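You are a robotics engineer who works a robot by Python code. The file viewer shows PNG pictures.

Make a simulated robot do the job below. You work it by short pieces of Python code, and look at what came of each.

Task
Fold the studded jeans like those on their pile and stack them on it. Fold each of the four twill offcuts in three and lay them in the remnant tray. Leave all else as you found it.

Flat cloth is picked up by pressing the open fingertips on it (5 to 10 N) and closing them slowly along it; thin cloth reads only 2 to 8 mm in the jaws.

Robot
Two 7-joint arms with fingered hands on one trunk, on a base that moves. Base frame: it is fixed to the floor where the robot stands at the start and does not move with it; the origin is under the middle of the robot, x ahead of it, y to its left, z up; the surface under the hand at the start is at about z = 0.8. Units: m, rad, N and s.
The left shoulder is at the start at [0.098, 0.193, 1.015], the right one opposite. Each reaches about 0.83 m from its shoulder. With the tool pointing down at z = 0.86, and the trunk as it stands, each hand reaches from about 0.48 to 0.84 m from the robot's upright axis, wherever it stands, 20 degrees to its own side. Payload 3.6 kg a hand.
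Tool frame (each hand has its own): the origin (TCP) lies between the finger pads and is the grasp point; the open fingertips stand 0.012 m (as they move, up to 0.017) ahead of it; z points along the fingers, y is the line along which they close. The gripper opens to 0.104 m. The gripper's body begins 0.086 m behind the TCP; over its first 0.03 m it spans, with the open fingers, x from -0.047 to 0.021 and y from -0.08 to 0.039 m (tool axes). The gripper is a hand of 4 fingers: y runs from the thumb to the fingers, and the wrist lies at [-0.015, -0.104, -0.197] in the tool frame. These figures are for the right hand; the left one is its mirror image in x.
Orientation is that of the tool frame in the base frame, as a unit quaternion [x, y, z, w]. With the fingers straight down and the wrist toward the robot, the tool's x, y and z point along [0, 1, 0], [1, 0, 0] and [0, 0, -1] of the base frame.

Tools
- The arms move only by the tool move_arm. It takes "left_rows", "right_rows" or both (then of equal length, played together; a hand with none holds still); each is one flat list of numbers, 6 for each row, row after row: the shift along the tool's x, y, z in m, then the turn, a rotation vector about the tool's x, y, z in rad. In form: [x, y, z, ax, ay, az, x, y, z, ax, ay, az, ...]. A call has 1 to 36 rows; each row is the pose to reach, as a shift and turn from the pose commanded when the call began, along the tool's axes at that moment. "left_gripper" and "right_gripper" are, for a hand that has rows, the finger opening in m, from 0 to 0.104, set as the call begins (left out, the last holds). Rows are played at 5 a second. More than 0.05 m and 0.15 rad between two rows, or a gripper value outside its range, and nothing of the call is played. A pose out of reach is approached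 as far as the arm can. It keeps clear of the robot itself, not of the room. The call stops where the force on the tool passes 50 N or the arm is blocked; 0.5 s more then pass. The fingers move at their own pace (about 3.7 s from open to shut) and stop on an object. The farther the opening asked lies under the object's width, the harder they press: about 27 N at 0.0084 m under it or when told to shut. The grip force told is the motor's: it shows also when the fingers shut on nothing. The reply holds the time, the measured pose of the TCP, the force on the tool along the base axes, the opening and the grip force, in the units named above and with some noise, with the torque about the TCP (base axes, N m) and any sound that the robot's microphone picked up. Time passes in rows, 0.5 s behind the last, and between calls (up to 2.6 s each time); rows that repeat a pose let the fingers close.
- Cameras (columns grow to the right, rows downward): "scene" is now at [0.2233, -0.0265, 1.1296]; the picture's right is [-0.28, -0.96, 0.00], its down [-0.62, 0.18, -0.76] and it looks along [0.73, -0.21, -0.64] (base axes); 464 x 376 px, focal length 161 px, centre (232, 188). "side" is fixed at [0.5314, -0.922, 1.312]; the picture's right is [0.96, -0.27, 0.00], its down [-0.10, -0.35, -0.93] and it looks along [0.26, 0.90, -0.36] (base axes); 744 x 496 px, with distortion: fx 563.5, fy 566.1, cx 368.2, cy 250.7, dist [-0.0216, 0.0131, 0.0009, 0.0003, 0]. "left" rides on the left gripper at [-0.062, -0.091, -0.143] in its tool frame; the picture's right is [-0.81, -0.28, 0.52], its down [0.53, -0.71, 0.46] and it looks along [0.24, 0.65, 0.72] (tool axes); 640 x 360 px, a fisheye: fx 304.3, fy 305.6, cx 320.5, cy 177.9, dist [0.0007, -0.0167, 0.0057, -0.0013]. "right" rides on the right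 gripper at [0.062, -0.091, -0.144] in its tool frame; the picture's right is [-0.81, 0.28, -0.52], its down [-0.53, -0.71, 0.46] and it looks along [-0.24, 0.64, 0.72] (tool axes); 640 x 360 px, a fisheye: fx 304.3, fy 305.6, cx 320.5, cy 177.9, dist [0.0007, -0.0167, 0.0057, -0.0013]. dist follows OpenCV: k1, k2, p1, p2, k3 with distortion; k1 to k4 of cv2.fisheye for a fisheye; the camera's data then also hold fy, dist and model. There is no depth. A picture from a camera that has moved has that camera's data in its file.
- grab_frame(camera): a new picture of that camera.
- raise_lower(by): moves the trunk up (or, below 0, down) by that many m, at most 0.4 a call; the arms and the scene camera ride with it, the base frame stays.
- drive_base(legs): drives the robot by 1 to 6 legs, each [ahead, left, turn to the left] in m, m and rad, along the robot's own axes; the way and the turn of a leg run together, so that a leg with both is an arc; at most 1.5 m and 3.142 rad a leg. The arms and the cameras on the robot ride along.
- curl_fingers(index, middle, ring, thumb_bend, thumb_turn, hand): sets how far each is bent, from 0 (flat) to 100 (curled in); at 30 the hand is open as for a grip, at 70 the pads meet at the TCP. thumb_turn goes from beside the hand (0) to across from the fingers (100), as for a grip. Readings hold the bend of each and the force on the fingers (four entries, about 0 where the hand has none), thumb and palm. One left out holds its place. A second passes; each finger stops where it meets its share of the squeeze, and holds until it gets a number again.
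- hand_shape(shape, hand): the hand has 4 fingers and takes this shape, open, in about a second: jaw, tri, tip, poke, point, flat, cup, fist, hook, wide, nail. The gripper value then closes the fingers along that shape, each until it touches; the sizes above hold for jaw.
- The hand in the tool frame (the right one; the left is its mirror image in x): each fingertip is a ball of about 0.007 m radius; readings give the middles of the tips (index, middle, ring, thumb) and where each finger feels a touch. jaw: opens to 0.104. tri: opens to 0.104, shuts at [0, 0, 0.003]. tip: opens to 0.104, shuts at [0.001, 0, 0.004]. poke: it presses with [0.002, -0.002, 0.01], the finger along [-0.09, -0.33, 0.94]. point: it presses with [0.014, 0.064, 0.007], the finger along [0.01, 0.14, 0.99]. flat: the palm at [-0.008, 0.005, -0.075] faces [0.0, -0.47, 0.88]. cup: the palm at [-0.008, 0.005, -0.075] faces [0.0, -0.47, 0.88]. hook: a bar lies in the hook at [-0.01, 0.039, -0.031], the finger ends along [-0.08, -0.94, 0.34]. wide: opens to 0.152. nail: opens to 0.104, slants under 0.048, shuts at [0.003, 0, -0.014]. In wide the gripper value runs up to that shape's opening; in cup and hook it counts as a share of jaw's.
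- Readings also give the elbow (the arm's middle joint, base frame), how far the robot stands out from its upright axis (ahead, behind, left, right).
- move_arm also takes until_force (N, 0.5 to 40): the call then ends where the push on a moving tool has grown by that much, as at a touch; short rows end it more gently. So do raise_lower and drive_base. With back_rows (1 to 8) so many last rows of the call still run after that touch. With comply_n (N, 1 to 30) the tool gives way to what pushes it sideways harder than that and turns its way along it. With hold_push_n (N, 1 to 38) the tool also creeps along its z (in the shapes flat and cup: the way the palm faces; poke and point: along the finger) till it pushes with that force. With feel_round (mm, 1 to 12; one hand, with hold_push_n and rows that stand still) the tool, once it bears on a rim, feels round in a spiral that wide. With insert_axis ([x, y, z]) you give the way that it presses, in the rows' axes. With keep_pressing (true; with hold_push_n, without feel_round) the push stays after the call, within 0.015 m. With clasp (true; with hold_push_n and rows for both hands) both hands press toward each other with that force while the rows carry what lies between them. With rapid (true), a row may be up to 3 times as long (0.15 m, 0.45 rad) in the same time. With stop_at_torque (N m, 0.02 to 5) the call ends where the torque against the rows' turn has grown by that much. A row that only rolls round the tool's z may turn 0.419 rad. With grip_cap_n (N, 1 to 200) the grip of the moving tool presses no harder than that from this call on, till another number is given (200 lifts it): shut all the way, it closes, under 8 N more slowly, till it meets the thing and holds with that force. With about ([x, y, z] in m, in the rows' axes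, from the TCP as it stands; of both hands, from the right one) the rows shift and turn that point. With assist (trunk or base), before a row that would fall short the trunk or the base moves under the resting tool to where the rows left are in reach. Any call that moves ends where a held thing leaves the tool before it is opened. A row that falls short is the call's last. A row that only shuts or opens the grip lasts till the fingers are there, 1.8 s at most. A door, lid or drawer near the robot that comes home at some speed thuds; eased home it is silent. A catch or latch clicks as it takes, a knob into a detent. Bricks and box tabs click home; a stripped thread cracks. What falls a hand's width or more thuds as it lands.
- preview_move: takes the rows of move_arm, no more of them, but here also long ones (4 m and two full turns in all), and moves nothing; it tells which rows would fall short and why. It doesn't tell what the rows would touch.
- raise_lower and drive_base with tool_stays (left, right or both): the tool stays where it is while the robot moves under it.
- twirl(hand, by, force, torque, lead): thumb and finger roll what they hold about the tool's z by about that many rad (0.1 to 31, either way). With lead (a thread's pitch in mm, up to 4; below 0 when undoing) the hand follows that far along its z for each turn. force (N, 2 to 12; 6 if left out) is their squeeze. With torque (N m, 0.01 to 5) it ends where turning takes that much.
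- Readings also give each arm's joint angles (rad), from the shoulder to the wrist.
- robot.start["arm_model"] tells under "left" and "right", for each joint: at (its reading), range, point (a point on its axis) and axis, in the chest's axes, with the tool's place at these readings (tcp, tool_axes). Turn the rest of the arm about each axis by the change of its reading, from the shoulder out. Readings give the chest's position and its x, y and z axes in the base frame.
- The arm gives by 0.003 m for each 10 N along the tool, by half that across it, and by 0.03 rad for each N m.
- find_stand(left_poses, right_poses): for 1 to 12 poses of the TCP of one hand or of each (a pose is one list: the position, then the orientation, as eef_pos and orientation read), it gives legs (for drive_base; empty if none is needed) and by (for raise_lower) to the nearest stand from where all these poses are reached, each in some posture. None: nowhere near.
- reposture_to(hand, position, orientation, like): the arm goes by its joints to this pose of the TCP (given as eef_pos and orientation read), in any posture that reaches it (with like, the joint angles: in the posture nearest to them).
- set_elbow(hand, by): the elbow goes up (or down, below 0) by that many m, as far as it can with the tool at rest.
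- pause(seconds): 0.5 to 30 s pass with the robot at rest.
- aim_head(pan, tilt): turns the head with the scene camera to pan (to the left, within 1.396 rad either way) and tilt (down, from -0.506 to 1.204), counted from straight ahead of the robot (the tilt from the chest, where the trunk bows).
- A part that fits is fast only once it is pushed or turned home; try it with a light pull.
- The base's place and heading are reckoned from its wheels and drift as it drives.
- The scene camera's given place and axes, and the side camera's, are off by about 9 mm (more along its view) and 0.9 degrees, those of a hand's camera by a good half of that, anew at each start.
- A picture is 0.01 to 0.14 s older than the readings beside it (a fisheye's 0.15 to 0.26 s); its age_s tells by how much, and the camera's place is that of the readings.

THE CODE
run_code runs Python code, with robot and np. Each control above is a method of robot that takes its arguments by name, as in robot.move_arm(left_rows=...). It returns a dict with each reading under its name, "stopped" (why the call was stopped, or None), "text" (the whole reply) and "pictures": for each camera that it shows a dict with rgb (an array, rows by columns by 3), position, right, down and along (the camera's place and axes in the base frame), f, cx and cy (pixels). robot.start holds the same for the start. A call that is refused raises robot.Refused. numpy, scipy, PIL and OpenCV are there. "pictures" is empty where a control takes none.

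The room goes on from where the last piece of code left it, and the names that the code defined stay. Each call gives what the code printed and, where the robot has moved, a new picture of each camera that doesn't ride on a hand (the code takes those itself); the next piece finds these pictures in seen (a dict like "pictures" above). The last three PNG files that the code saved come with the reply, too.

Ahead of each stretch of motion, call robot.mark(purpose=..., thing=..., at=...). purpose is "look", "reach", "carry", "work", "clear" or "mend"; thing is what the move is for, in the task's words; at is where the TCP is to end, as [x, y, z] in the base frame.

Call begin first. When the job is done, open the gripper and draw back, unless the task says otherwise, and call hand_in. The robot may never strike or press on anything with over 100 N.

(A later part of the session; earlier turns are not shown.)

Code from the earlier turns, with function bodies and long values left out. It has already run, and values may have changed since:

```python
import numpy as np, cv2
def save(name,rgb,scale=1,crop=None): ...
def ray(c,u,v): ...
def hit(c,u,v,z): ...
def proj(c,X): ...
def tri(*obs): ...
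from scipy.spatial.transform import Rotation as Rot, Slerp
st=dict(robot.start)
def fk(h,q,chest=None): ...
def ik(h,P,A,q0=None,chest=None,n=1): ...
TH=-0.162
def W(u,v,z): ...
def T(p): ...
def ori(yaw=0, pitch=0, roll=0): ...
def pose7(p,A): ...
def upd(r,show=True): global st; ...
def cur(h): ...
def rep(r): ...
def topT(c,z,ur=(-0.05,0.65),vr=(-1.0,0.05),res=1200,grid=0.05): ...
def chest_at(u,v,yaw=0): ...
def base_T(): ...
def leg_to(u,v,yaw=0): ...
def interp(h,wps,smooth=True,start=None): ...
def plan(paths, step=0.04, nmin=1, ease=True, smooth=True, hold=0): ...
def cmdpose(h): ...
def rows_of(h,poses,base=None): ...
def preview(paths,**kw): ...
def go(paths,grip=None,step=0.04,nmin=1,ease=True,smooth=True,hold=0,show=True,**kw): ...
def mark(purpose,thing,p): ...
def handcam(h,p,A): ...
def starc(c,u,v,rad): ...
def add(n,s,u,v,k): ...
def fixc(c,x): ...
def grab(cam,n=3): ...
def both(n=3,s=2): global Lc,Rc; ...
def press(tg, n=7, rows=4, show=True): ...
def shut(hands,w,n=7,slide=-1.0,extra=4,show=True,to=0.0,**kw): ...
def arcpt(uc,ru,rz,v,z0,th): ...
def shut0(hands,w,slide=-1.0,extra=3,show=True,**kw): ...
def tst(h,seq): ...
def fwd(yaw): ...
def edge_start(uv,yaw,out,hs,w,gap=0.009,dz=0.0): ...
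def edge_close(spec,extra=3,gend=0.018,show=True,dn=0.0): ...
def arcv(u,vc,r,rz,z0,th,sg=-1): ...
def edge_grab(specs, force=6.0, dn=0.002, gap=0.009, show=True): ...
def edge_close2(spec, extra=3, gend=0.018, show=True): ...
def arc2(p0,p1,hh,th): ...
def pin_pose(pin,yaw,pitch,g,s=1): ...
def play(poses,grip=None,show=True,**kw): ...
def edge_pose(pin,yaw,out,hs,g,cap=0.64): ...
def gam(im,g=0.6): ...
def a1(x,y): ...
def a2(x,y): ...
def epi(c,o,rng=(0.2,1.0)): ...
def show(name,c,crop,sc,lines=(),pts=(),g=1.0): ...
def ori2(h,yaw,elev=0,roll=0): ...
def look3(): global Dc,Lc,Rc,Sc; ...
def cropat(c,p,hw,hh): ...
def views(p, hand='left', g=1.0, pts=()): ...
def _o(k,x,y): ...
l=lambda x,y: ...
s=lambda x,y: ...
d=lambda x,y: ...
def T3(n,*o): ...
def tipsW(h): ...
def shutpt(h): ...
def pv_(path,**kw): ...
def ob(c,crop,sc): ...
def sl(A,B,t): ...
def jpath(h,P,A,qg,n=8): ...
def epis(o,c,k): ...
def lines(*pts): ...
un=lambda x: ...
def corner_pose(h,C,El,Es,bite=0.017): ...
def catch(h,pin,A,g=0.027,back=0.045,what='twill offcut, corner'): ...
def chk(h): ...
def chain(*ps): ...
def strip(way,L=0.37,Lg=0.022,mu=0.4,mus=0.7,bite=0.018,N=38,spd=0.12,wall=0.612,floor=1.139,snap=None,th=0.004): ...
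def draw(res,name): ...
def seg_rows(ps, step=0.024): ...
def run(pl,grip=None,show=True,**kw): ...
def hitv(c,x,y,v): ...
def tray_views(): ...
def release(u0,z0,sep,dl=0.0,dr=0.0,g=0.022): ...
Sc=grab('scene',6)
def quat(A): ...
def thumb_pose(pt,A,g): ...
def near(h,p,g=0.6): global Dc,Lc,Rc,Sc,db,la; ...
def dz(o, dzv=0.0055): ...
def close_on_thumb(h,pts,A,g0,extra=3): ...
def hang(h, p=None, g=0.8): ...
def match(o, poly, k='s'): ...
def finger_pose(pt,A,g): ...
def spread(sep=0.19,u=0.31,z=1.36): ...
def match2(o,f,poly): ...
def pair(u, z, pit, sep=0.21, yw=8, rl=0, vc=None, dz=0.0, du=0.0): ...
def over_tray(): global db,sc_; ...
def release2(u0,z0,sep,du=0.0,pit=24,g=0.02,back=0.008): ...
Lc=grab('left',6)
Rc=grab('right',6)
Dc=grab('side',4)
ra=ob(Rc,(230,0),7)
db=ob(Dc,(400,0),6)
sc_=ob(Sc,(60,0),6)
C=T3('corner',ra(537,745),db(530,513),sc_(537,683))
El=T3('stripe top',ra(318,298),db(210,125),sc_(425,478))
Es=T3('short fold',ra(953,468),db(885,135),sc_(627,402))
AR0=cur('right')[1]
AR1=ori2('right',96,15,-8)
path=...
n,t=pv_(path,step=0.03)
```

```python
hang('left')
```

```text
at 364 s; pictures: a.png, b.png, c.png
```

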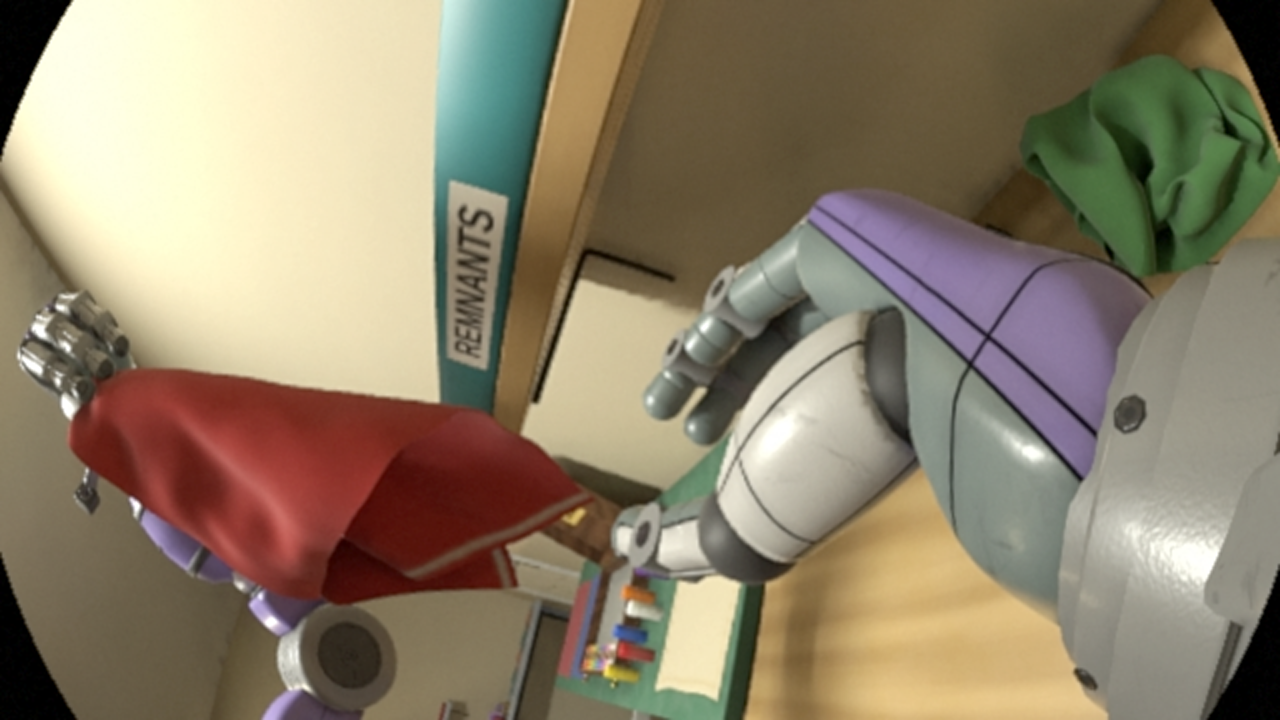

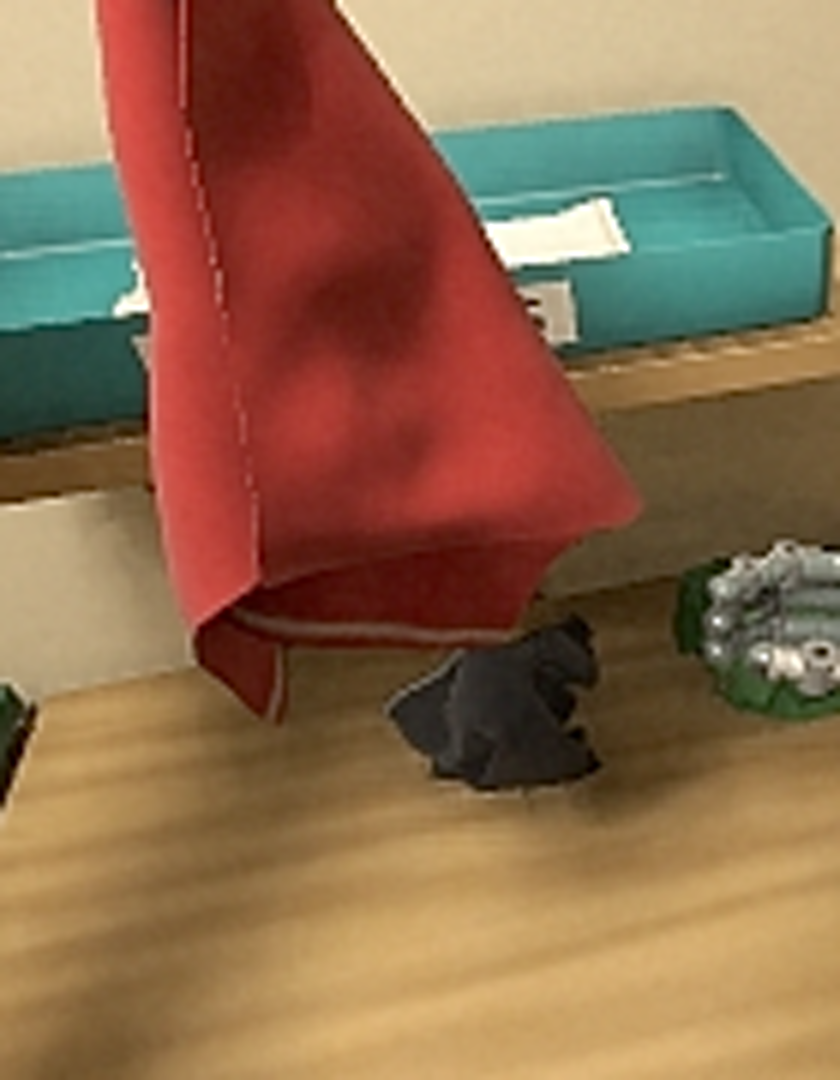

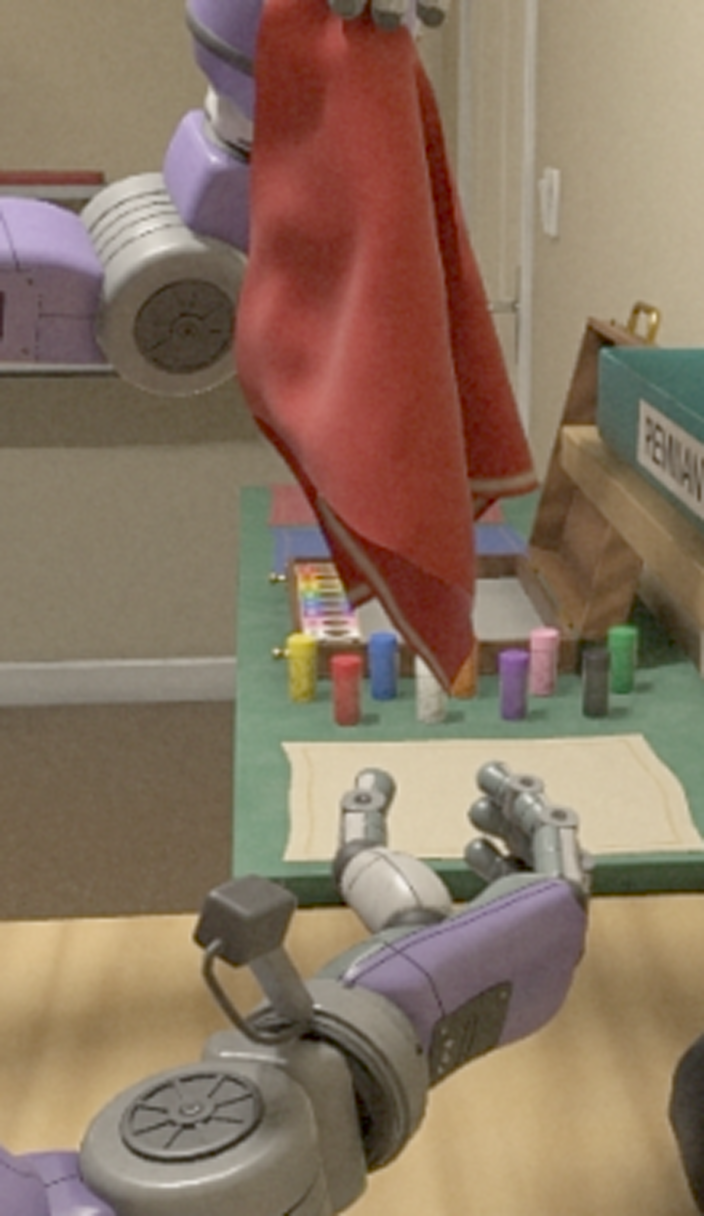

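```python
C=T3('corner',l(595,498),s(515,641),d(450,690))
El=T3('stripe end',l(410,580),s(228,618))
Es=T3('short fold',l(470,410),d(474,612))
Es2=match(l(545,450),[(515,641),(535,590),(560,545)])
Es3=match(l(545,450),[(450,690),(472,650),(474,600)],'d')
El2=match(l(520,535),[(515,641),(400,642),(228,625)])
El3=match(l(520,535),[(450,690),(380,600),(315,505)],'d')
pin,a,b,n=corner_pose('right',C,El2,Es2)
views(C,hand='right',pts=[C,El2,Es2,pin])
```

```text
corner [ 0.298 -0.379  1.07 ] [0.0013, 0.0028, 0.0026]
stripe end [ 0.244 -0.299  1.151] [0.0011, 0.0011]
short fold [ 0.298 -0.446  1.128] [0.0054, 0.0054]
[ 0.305 -0.4    1.1  ] 0.0001 [550. 563.]
[ 0.309 -0.389  1.1  ] 0.0001 [473. 632.]
[ 0.282 -0.326  1.099] 0.0 [365. 639.]
[ 0.276 -0.353  1.099] 0.0002 [391. 614.]
long [-0.26  0.85  0.46] short [ 0.19 -0.56  0.8 ] n [ 0.95  0.3  -0.02] pin [ 0.297 -0.374  1.092]
at 364 s; pictures: a.png, b.png, c.png
```

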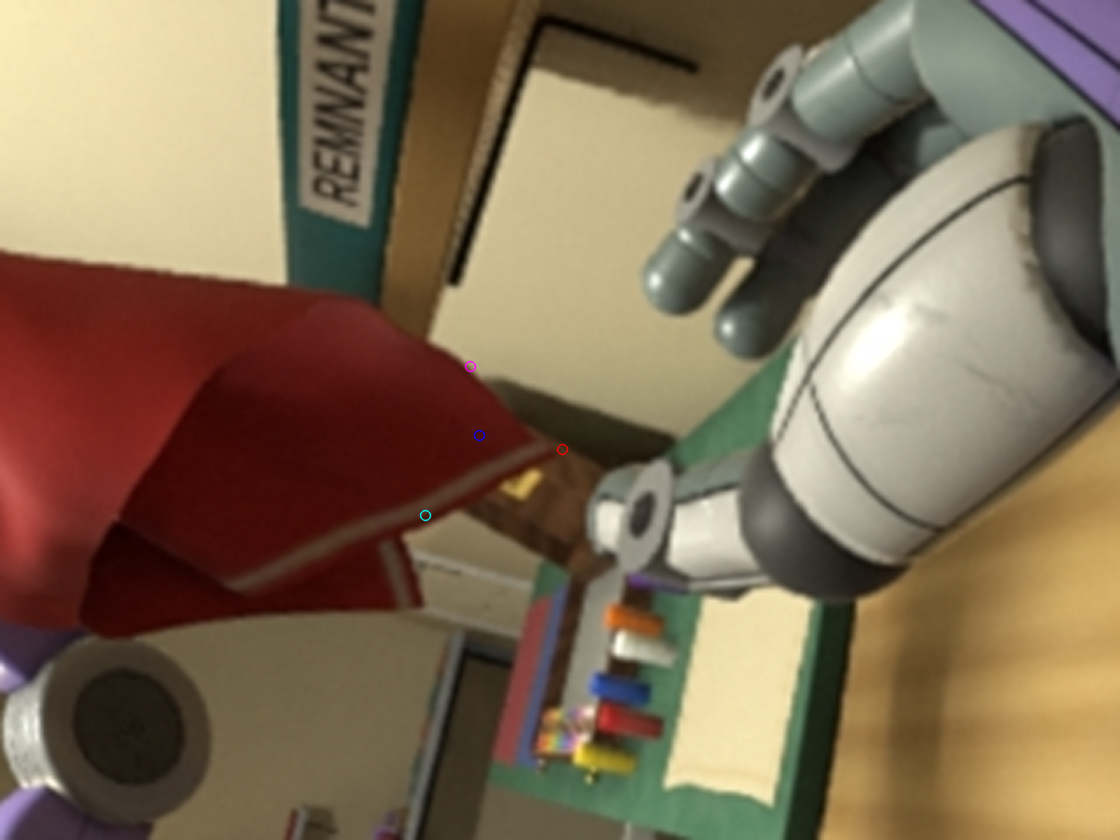

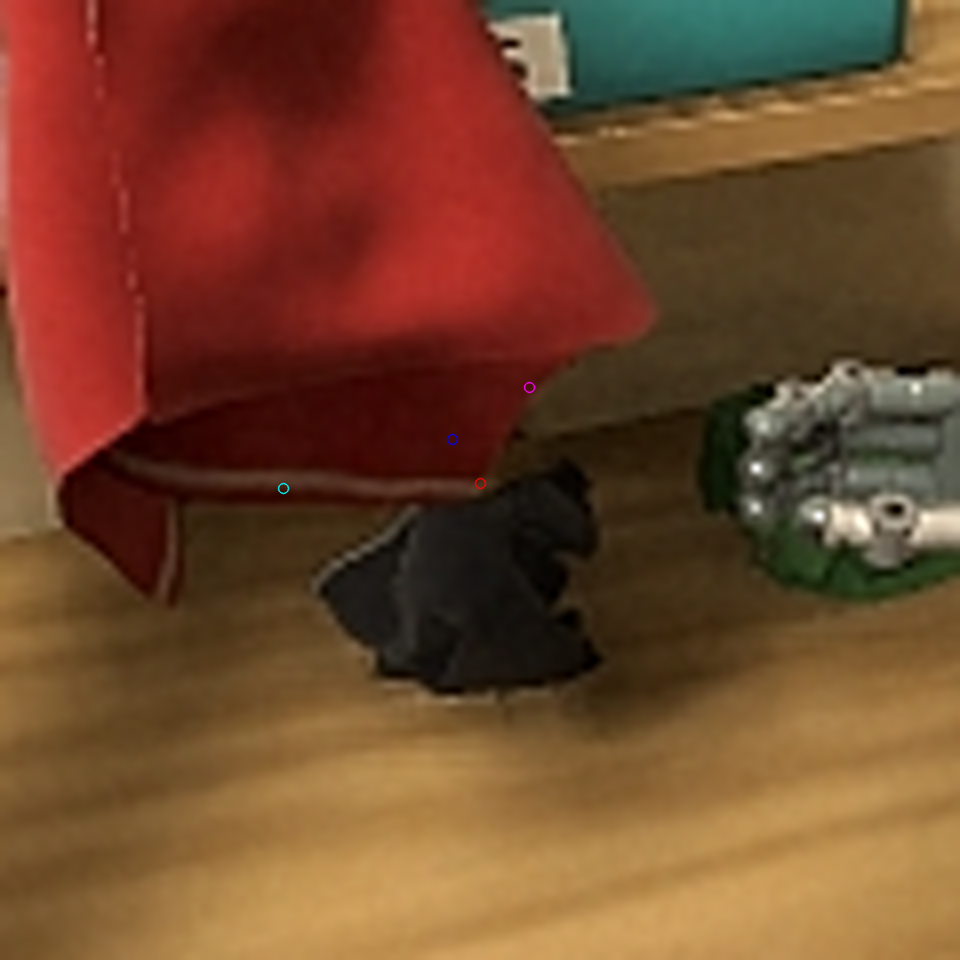

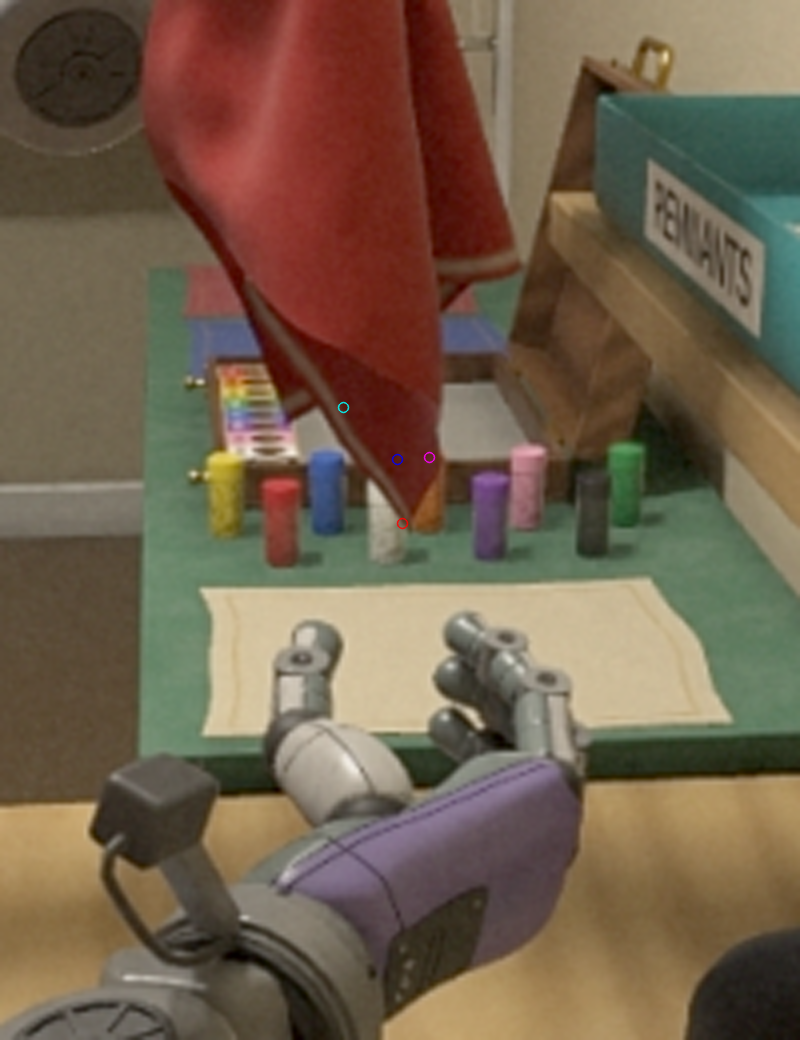

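```python
def pin2(C,El,Es,bl=0.021,bs=0.016):
    a=un(El-C); b=un(Es-C); sn=np.sqrt(1-(a@b)**2); n=un(np.cross(a,b)); n=n if n@fwd(0)>0 else -n
    Rt=Rot.from_euler('z',-TH).as_matrix()
    pin=C+(bs*a+bl*b)/sn
    print('long',(Rt@a).round(2),'short',(Rt@b).round(2),'n',(Rt@n).round(2),'pin',T(pin).round(3)); return pin,a,b,n
pin,a,b,n=pin2(C,El,W(0.304,-0.403,1.10))
for yw,el,rl in [(120,35,0),(115,30,0),(112,25,0),(108,25,0),(105,20,0)]:
    A=ori2('right',yw,el,rl); tg=pin-A[:,2]*0.0035
    print(yw,el,rl,'y.n',round(A[:,1]@n,2),'z.a',round(A[:,2]@a,2),pv_({'right':[(tg-A[:,2]*0.045,A),(tg,A)]},step=0.02))
```

```text
long [-0.43  0.63  0.64] short [ 0.16 -0.62  0.77] n [0.89 0.43 0.17] pin [ 0.294 -0.382  1.097]
120 35 0 y.n 0.98 z.a 0.99 (11, 'every row is in reach')
115 30 0 y.n 0.99 z.a 0.98 (9, 'every row is in reach')
112 25 0 y.n 0.98 z.a 0.95 (8, 'every row is in reach')
108 25 0 y.n 0.98 z.a 0.94 (7, 'every row is in reach')
105 20 0 y.n 0.97 z.a 0.9 (6, 'every row is in reach')
at 367 s; pictures: scene, side
```

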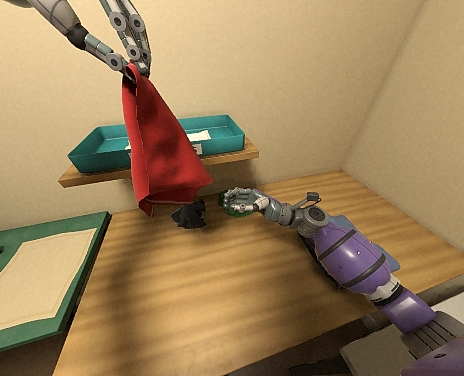

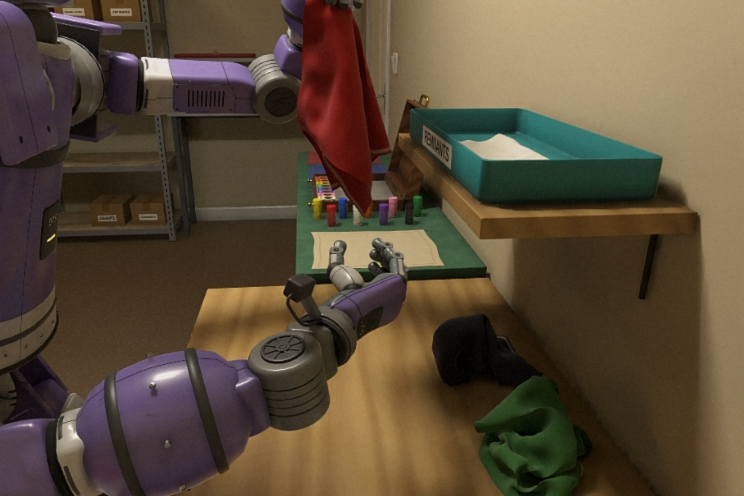

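```python
catch('right',pin,ori2('right',112,30,0),g=0.032,what='twill offcut (red), corner')
```

```text
every row is in reach
t 371.4 stopped: None
  left uvz [ 0.262 -0.36   1.355] F [-0.5, 1.3, 0.3] w 0.0 g 27.7 q [1.74, 0.35, -0.39, 1.56, 1.84, -1.6, -0.19] elb [ 0.17 -0.08  1.22]
  right uvz [ 0.295 -0.384  1.095] F [1.7, -1.0, -1.3] w 0.032 g 0.0 q [0.61, 0.31, -0.31, 1.56, 2.34, -0.94, 0.22] elb [-0.02 -0.65  0.97]
   ["right joints allow a turn about the tool's z of: [2.269, -1.571]"]
  err right [-0.0006  0.0003 -0.0001] 0.002
at 372 s; pictures: scene, side, a.png, b.png, c.png
```

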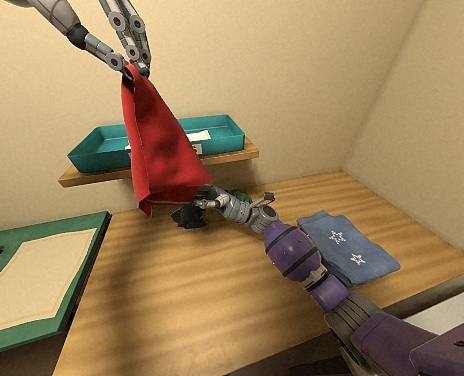

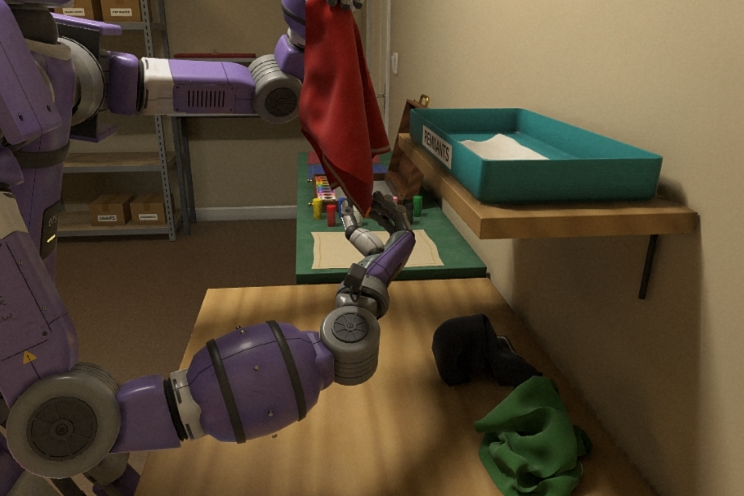

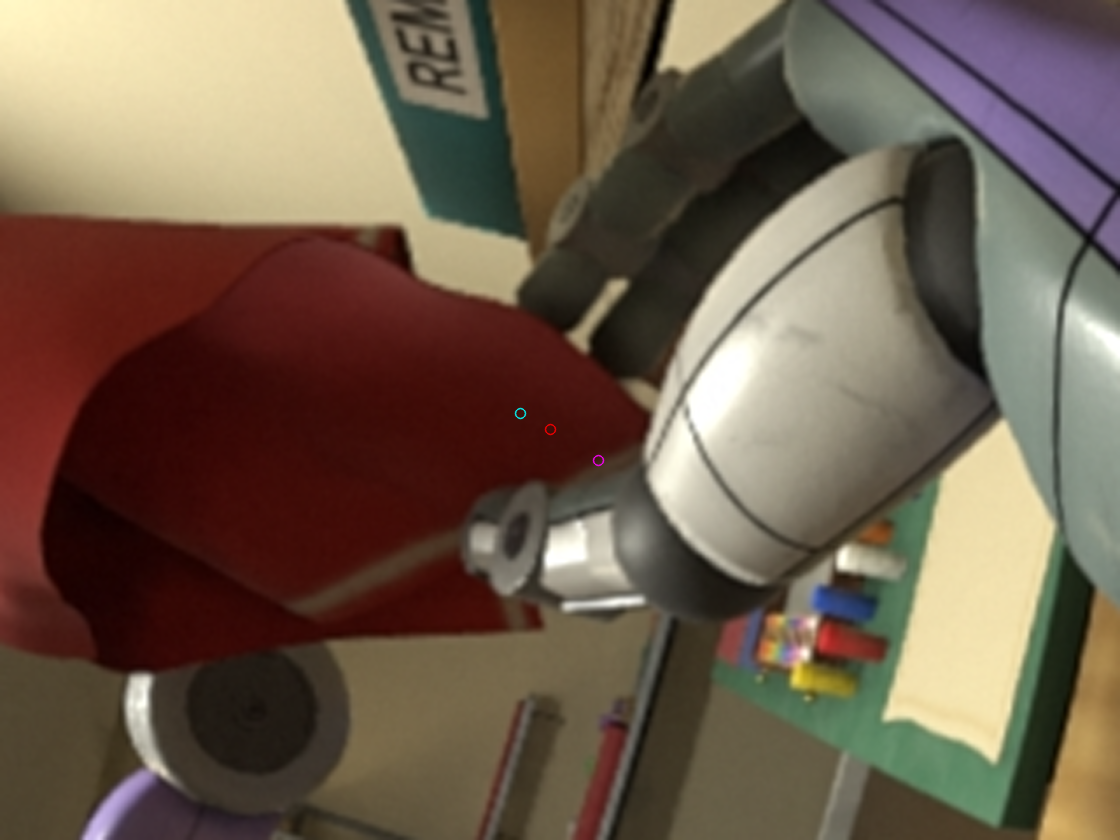

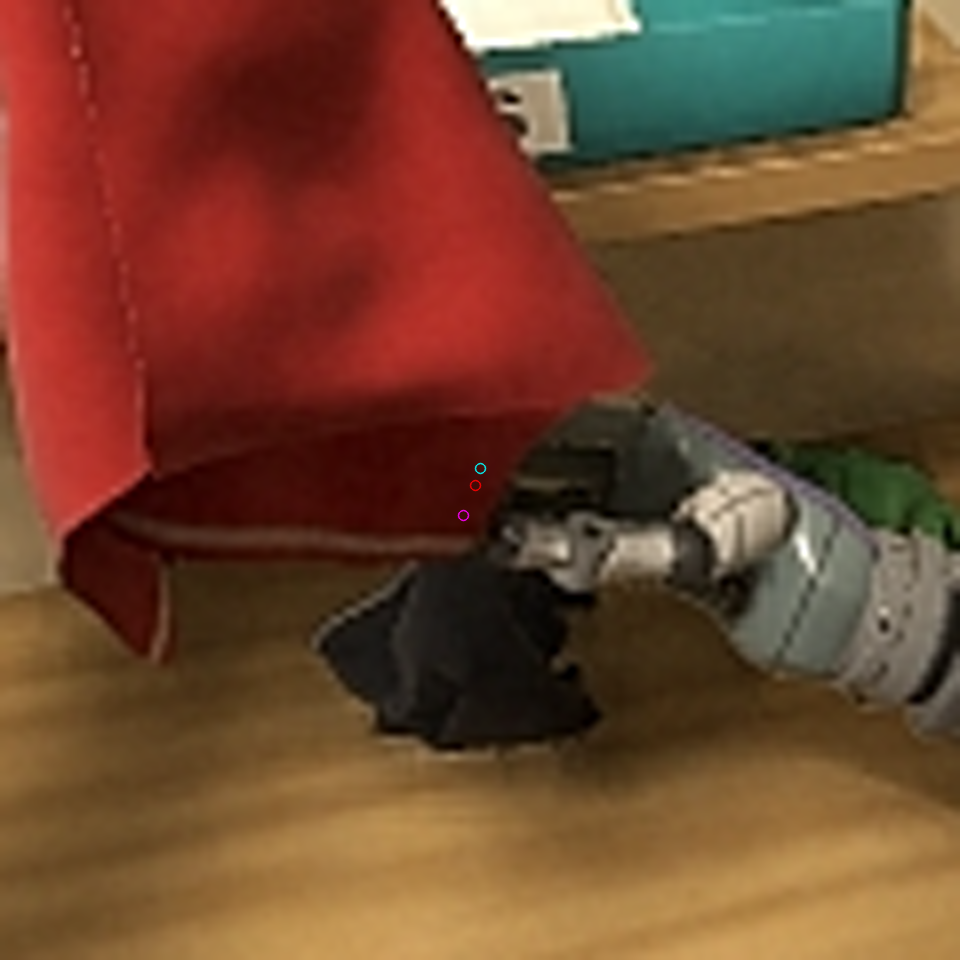

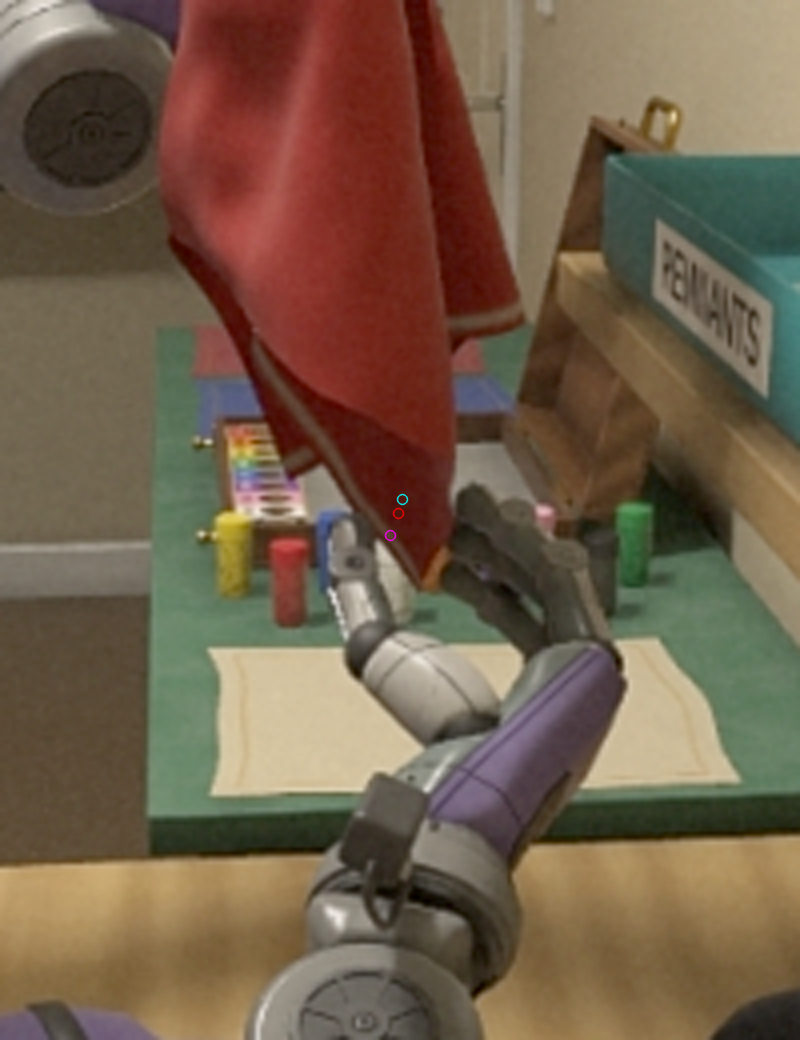

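```python
p,A=cur('right')
mark('mend','twill offcut (red), corner',p)
q=p+A@np.array([0.002,0.003,0])
r=run({'right':[(q,A)]*4},grip={'right':0.0})
print(st['right_fingertips'])
chk('right')
```

```text
t 373.0 stopped: None
  left uvz [ 0.262 -0.36   1.355] F [-0.5, 1.2, 0.4] w 0.0 g 26.8 q [1.74, 0.35, -0.39, 1.56, 1.84, -1.6, -0.19] elb [ 0.17 -0.08  1.22]
  right uvz [ 0.298 -0.384  1.096] F [1.5, -0.5, -1.9] w 0.0051 g 0.0 q [0.63, 0.31, -0.31, 1.55, 2.34, -0.94, 0.22] elb [-0.02 -0.65  0.97]
   ['left_mean force: [-0.48, 1.28, 0.4]', 'right_mean force: [1.52, -0.44, -1.93]', "right joints allow a turn about the tool's z of: [2.269, -1.571]"]
[[0.0063, 0.0094, 0.0034], [-0.0115, 0.0081, 0.0039], [-0.0275, 0.0062, 0.0007], [-0.0001, -0.0112, 0.0027]]
at 373 s; pictures: scene, side, a.png, b.png, c.png
```

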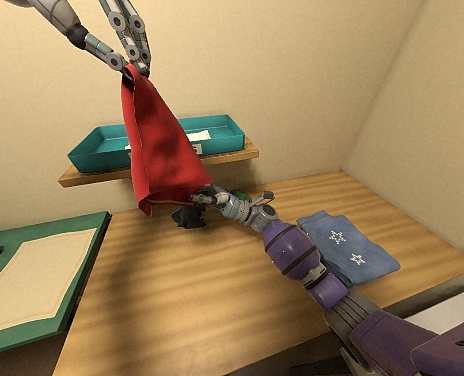

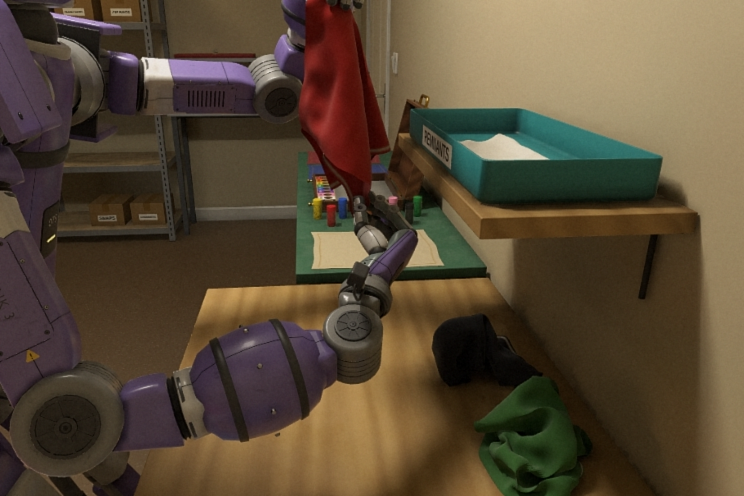

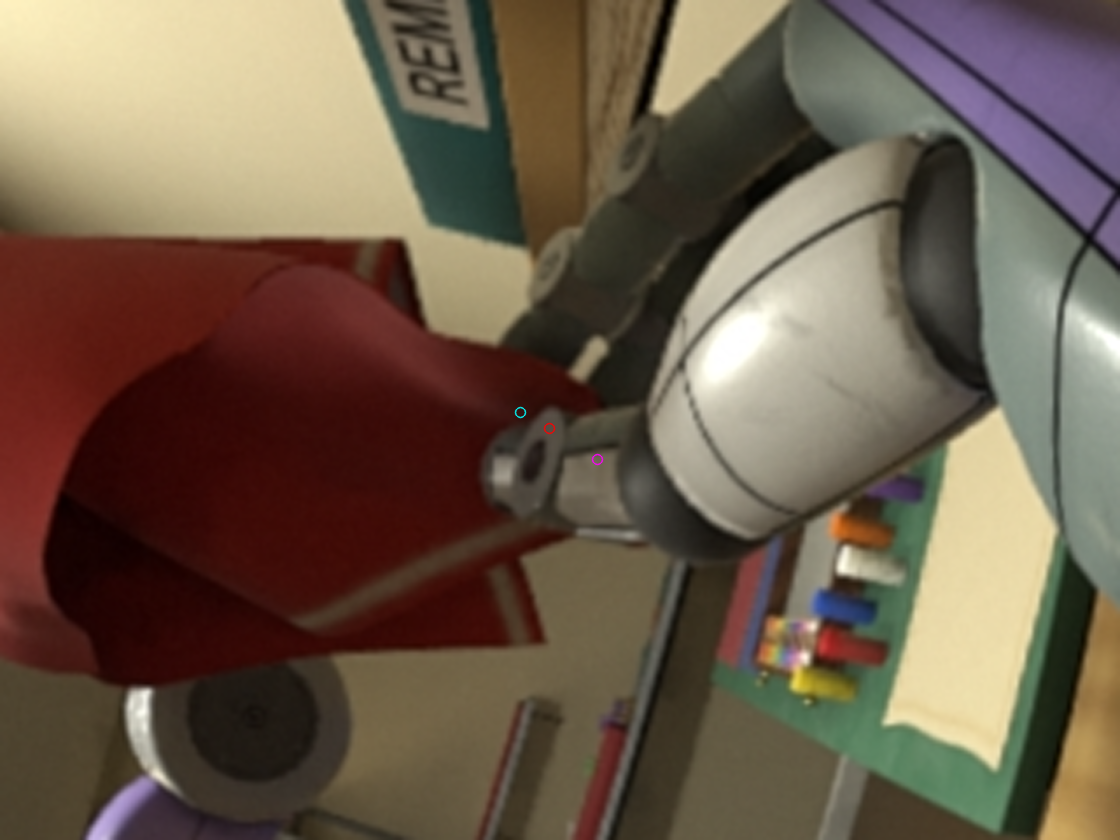

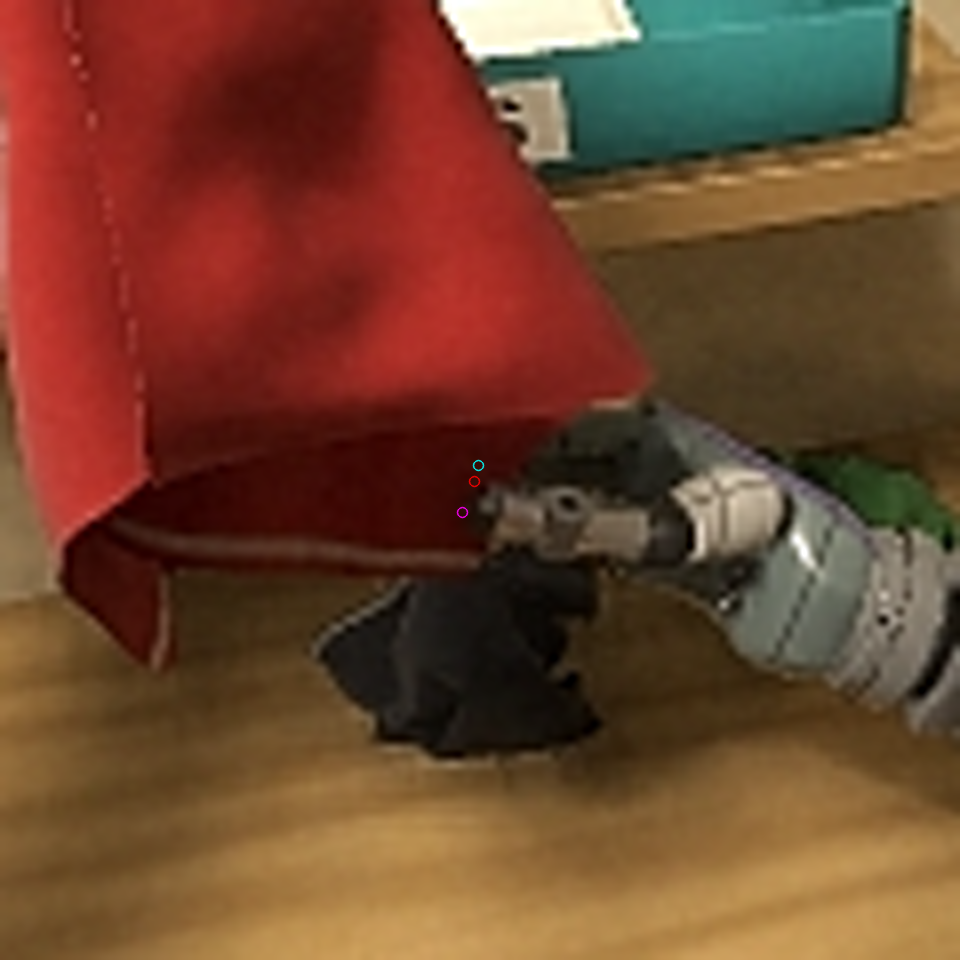

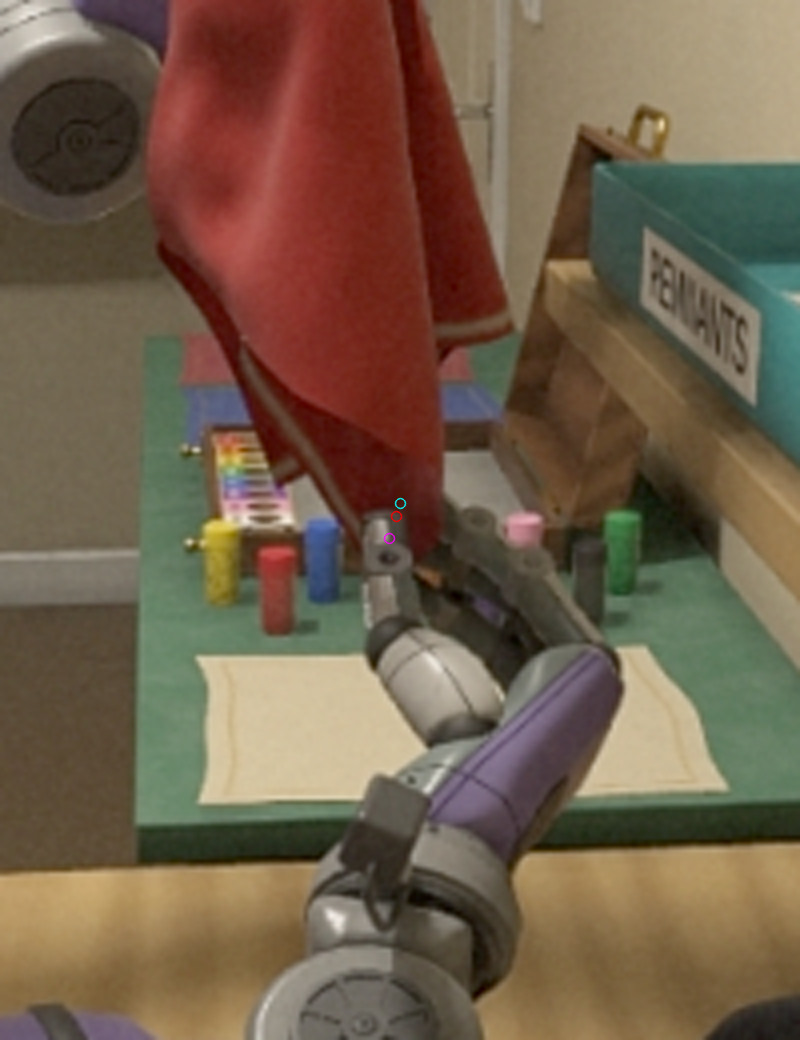

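```python
def handover(to,yaw,vto=None,g=0.036,ufree=0.285,zfree=1.17,vfree=None,yfree=70):
    fr='left' if to=='right' else 'right'; sg=1 if to=='right' else -1
    vc=-0.335; 
    A0t=cur(to)[1]; A0f=cur(fr)[1]; A1t=ori(sg*yaw,28,sg*8); A1f=ori(-sg*yfree,45,-sg*15)
    vto=vc-sg*0.065 if vto is None else vto; vfree=vc+sg*0.105 if vfree is None else vfree
    path={to:[(W(0.30,vc-sg*0.10,1.185),sl(A0t,A1t,0.5)),(W(0.305,vto,1.30),A1t)],
          fr:[(W(0.275,vc+sg*0.07,1.275),sl(A0f,A1f,0.5)),(W(ufree,vfree,zfree),A1f)]}
    n,t=pv_(path,step=0.035); print(n,t)
    pl=plan(path,step=0.035); print(np.round([np.linalg.norm(a[0]-b[0]) for a,b in zip(pl['left'],pl['right'])],3))
    return path,'every row' in t
path,ok=handover('right',60)
print(st['right_width'],st['right_finger_force'])
if ok:
    mark('mend','twill offcut (red), hand over',path['right'][-1][0]); go(path,step=0.035)
    look3(); save('a.png',gam(Lc['rgb'],0.8),2); save('b.png',gam(Rc['rgb'],0.8),2)
```

```text
18 every row is in reach
[0.256 0.244 0.233 0.224 0.216 0.21  0.204 0.199 0.194 0.189 0.187 0.186
 0.187 0.19  0.195 0.202 0.21  0.215]
0.0051 0.0
t 380.0 stopped: None
  left uvz [ 0.285 -0.23   1.17 ] F [-1.4, 1.9, 1.3] w 0.0 g 27.0 q [0.96, 0.56, 0.01, 1.72, 1.95, -1.49, -0.62] elb [ 0.05 -0.01  1.05]
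  right uvz [ 0.305 -0.401  1.3  ] F [-0.1, -0.1, -0.3] w 0.0 g 27.3 q [1.64, 0.6, -0.55, 1.82, 1.61, -1.31, 0.07] elb [ 0.14 -0.73  1.2 ]
   ["left joints allow a turn about the tool's z of: [2.269, -4.014]", "right joints allow a turn about the tool's z of: [3.491, -2.443]"]
  err right [ 0.0002 -0.0008 -0.    ] 0.007
  err left [ 0.0002 -0.0002 -0.0005] 0.006
at 380 s; pictures: scene, side, a.png, b.png
```

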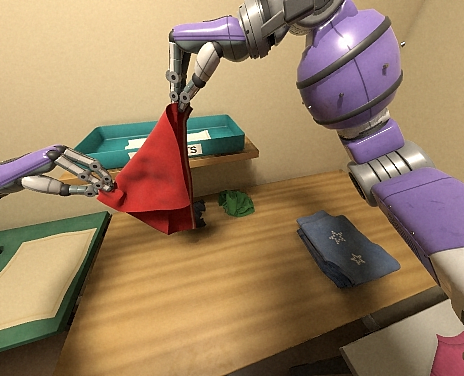

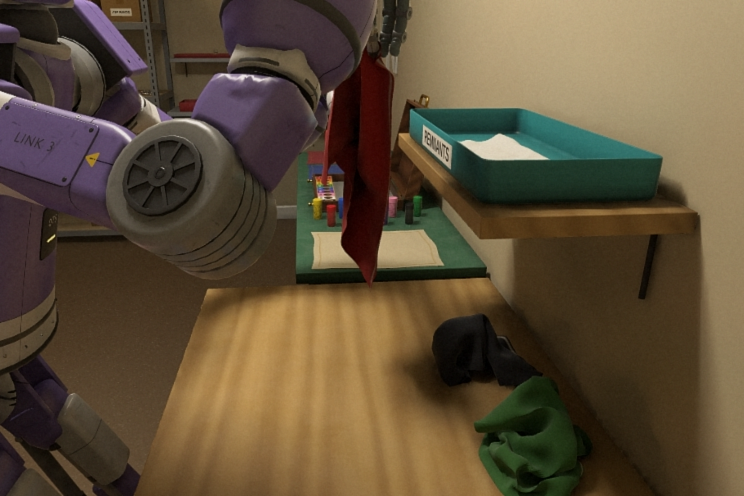

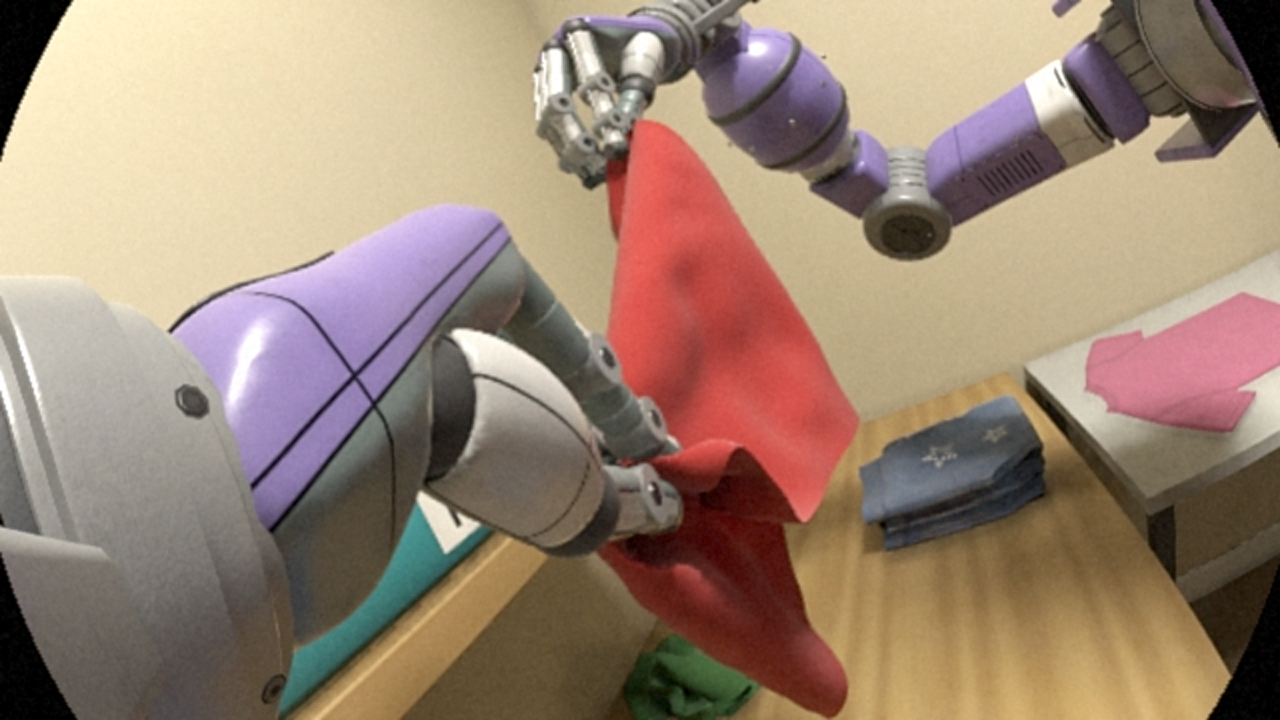

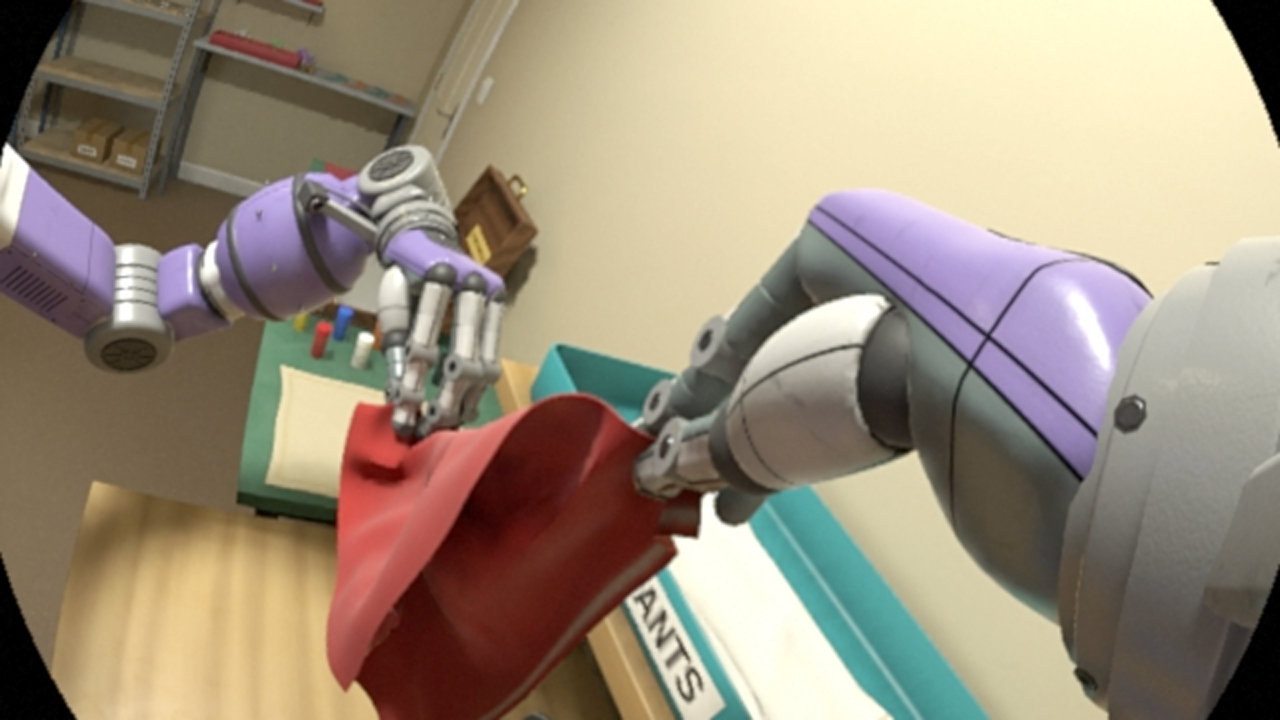

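```python
p,A=cur('left'); AL1=ori2('left',-82,-15,5)
path={'left':[(W(0.283,-0.222,1.168),A),(W(0.278,-0.215,1.145),sl(A,AL1,0.4)),(W(0.272,-0.25,1.10),AL1)]}
n,t=pv_(path,step=0.02); print(n,t)
mark('clear','twill offcut (red)',W(0.272,-0.25,1.10))
run({'left':[(p,A)]*2},grip={'left':0.032},show=False)
go(path,step=0.02)
```

```text
24 every row is in reach
t 389.4 stopped: None
  left uvz [ 0.272 -0.25   1.1  ] F [-2.8, 3.5, 2.9] w 0.033 g 0.1 q [0.33, 0.59, 0.09, 2.24, 1.32, -0.84, 0.85] elb [-0.1  -0.    0.99]
  right uvz [ 0.305 -0.401  1.3  ] F [0.3, 0.1, -0.4] w 0.0 g 26.5 q [1.64, 0.6, -0.54, 1.82, 1.61, -1.31, 0.07] elb [ 0.14 -0.73  1.2 ]
   ["left joints allow a turn about the tool's z of: [3.491, -2.269]"]
  err left [-0.0002  0.0001  0.0002] 0.007
at 389 s; pictures: scene, side
```

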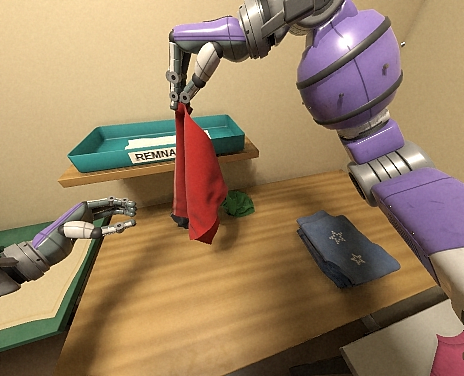

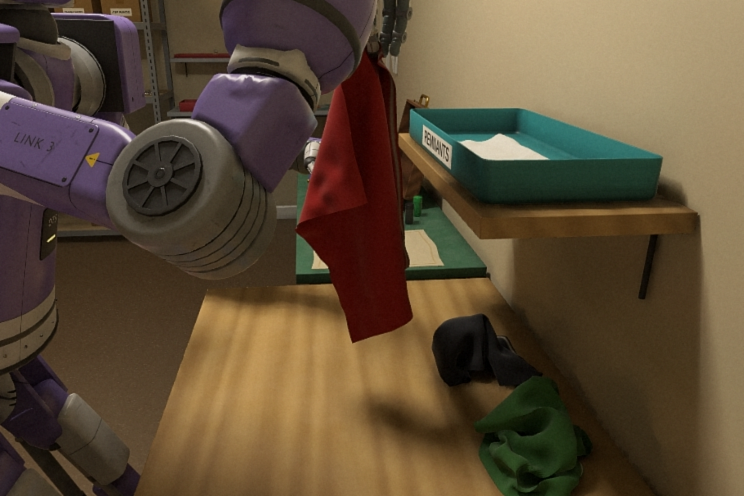

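```python
hang('right')
```

```text
at 390 s; pictures: a.png, b.png, c.png
```

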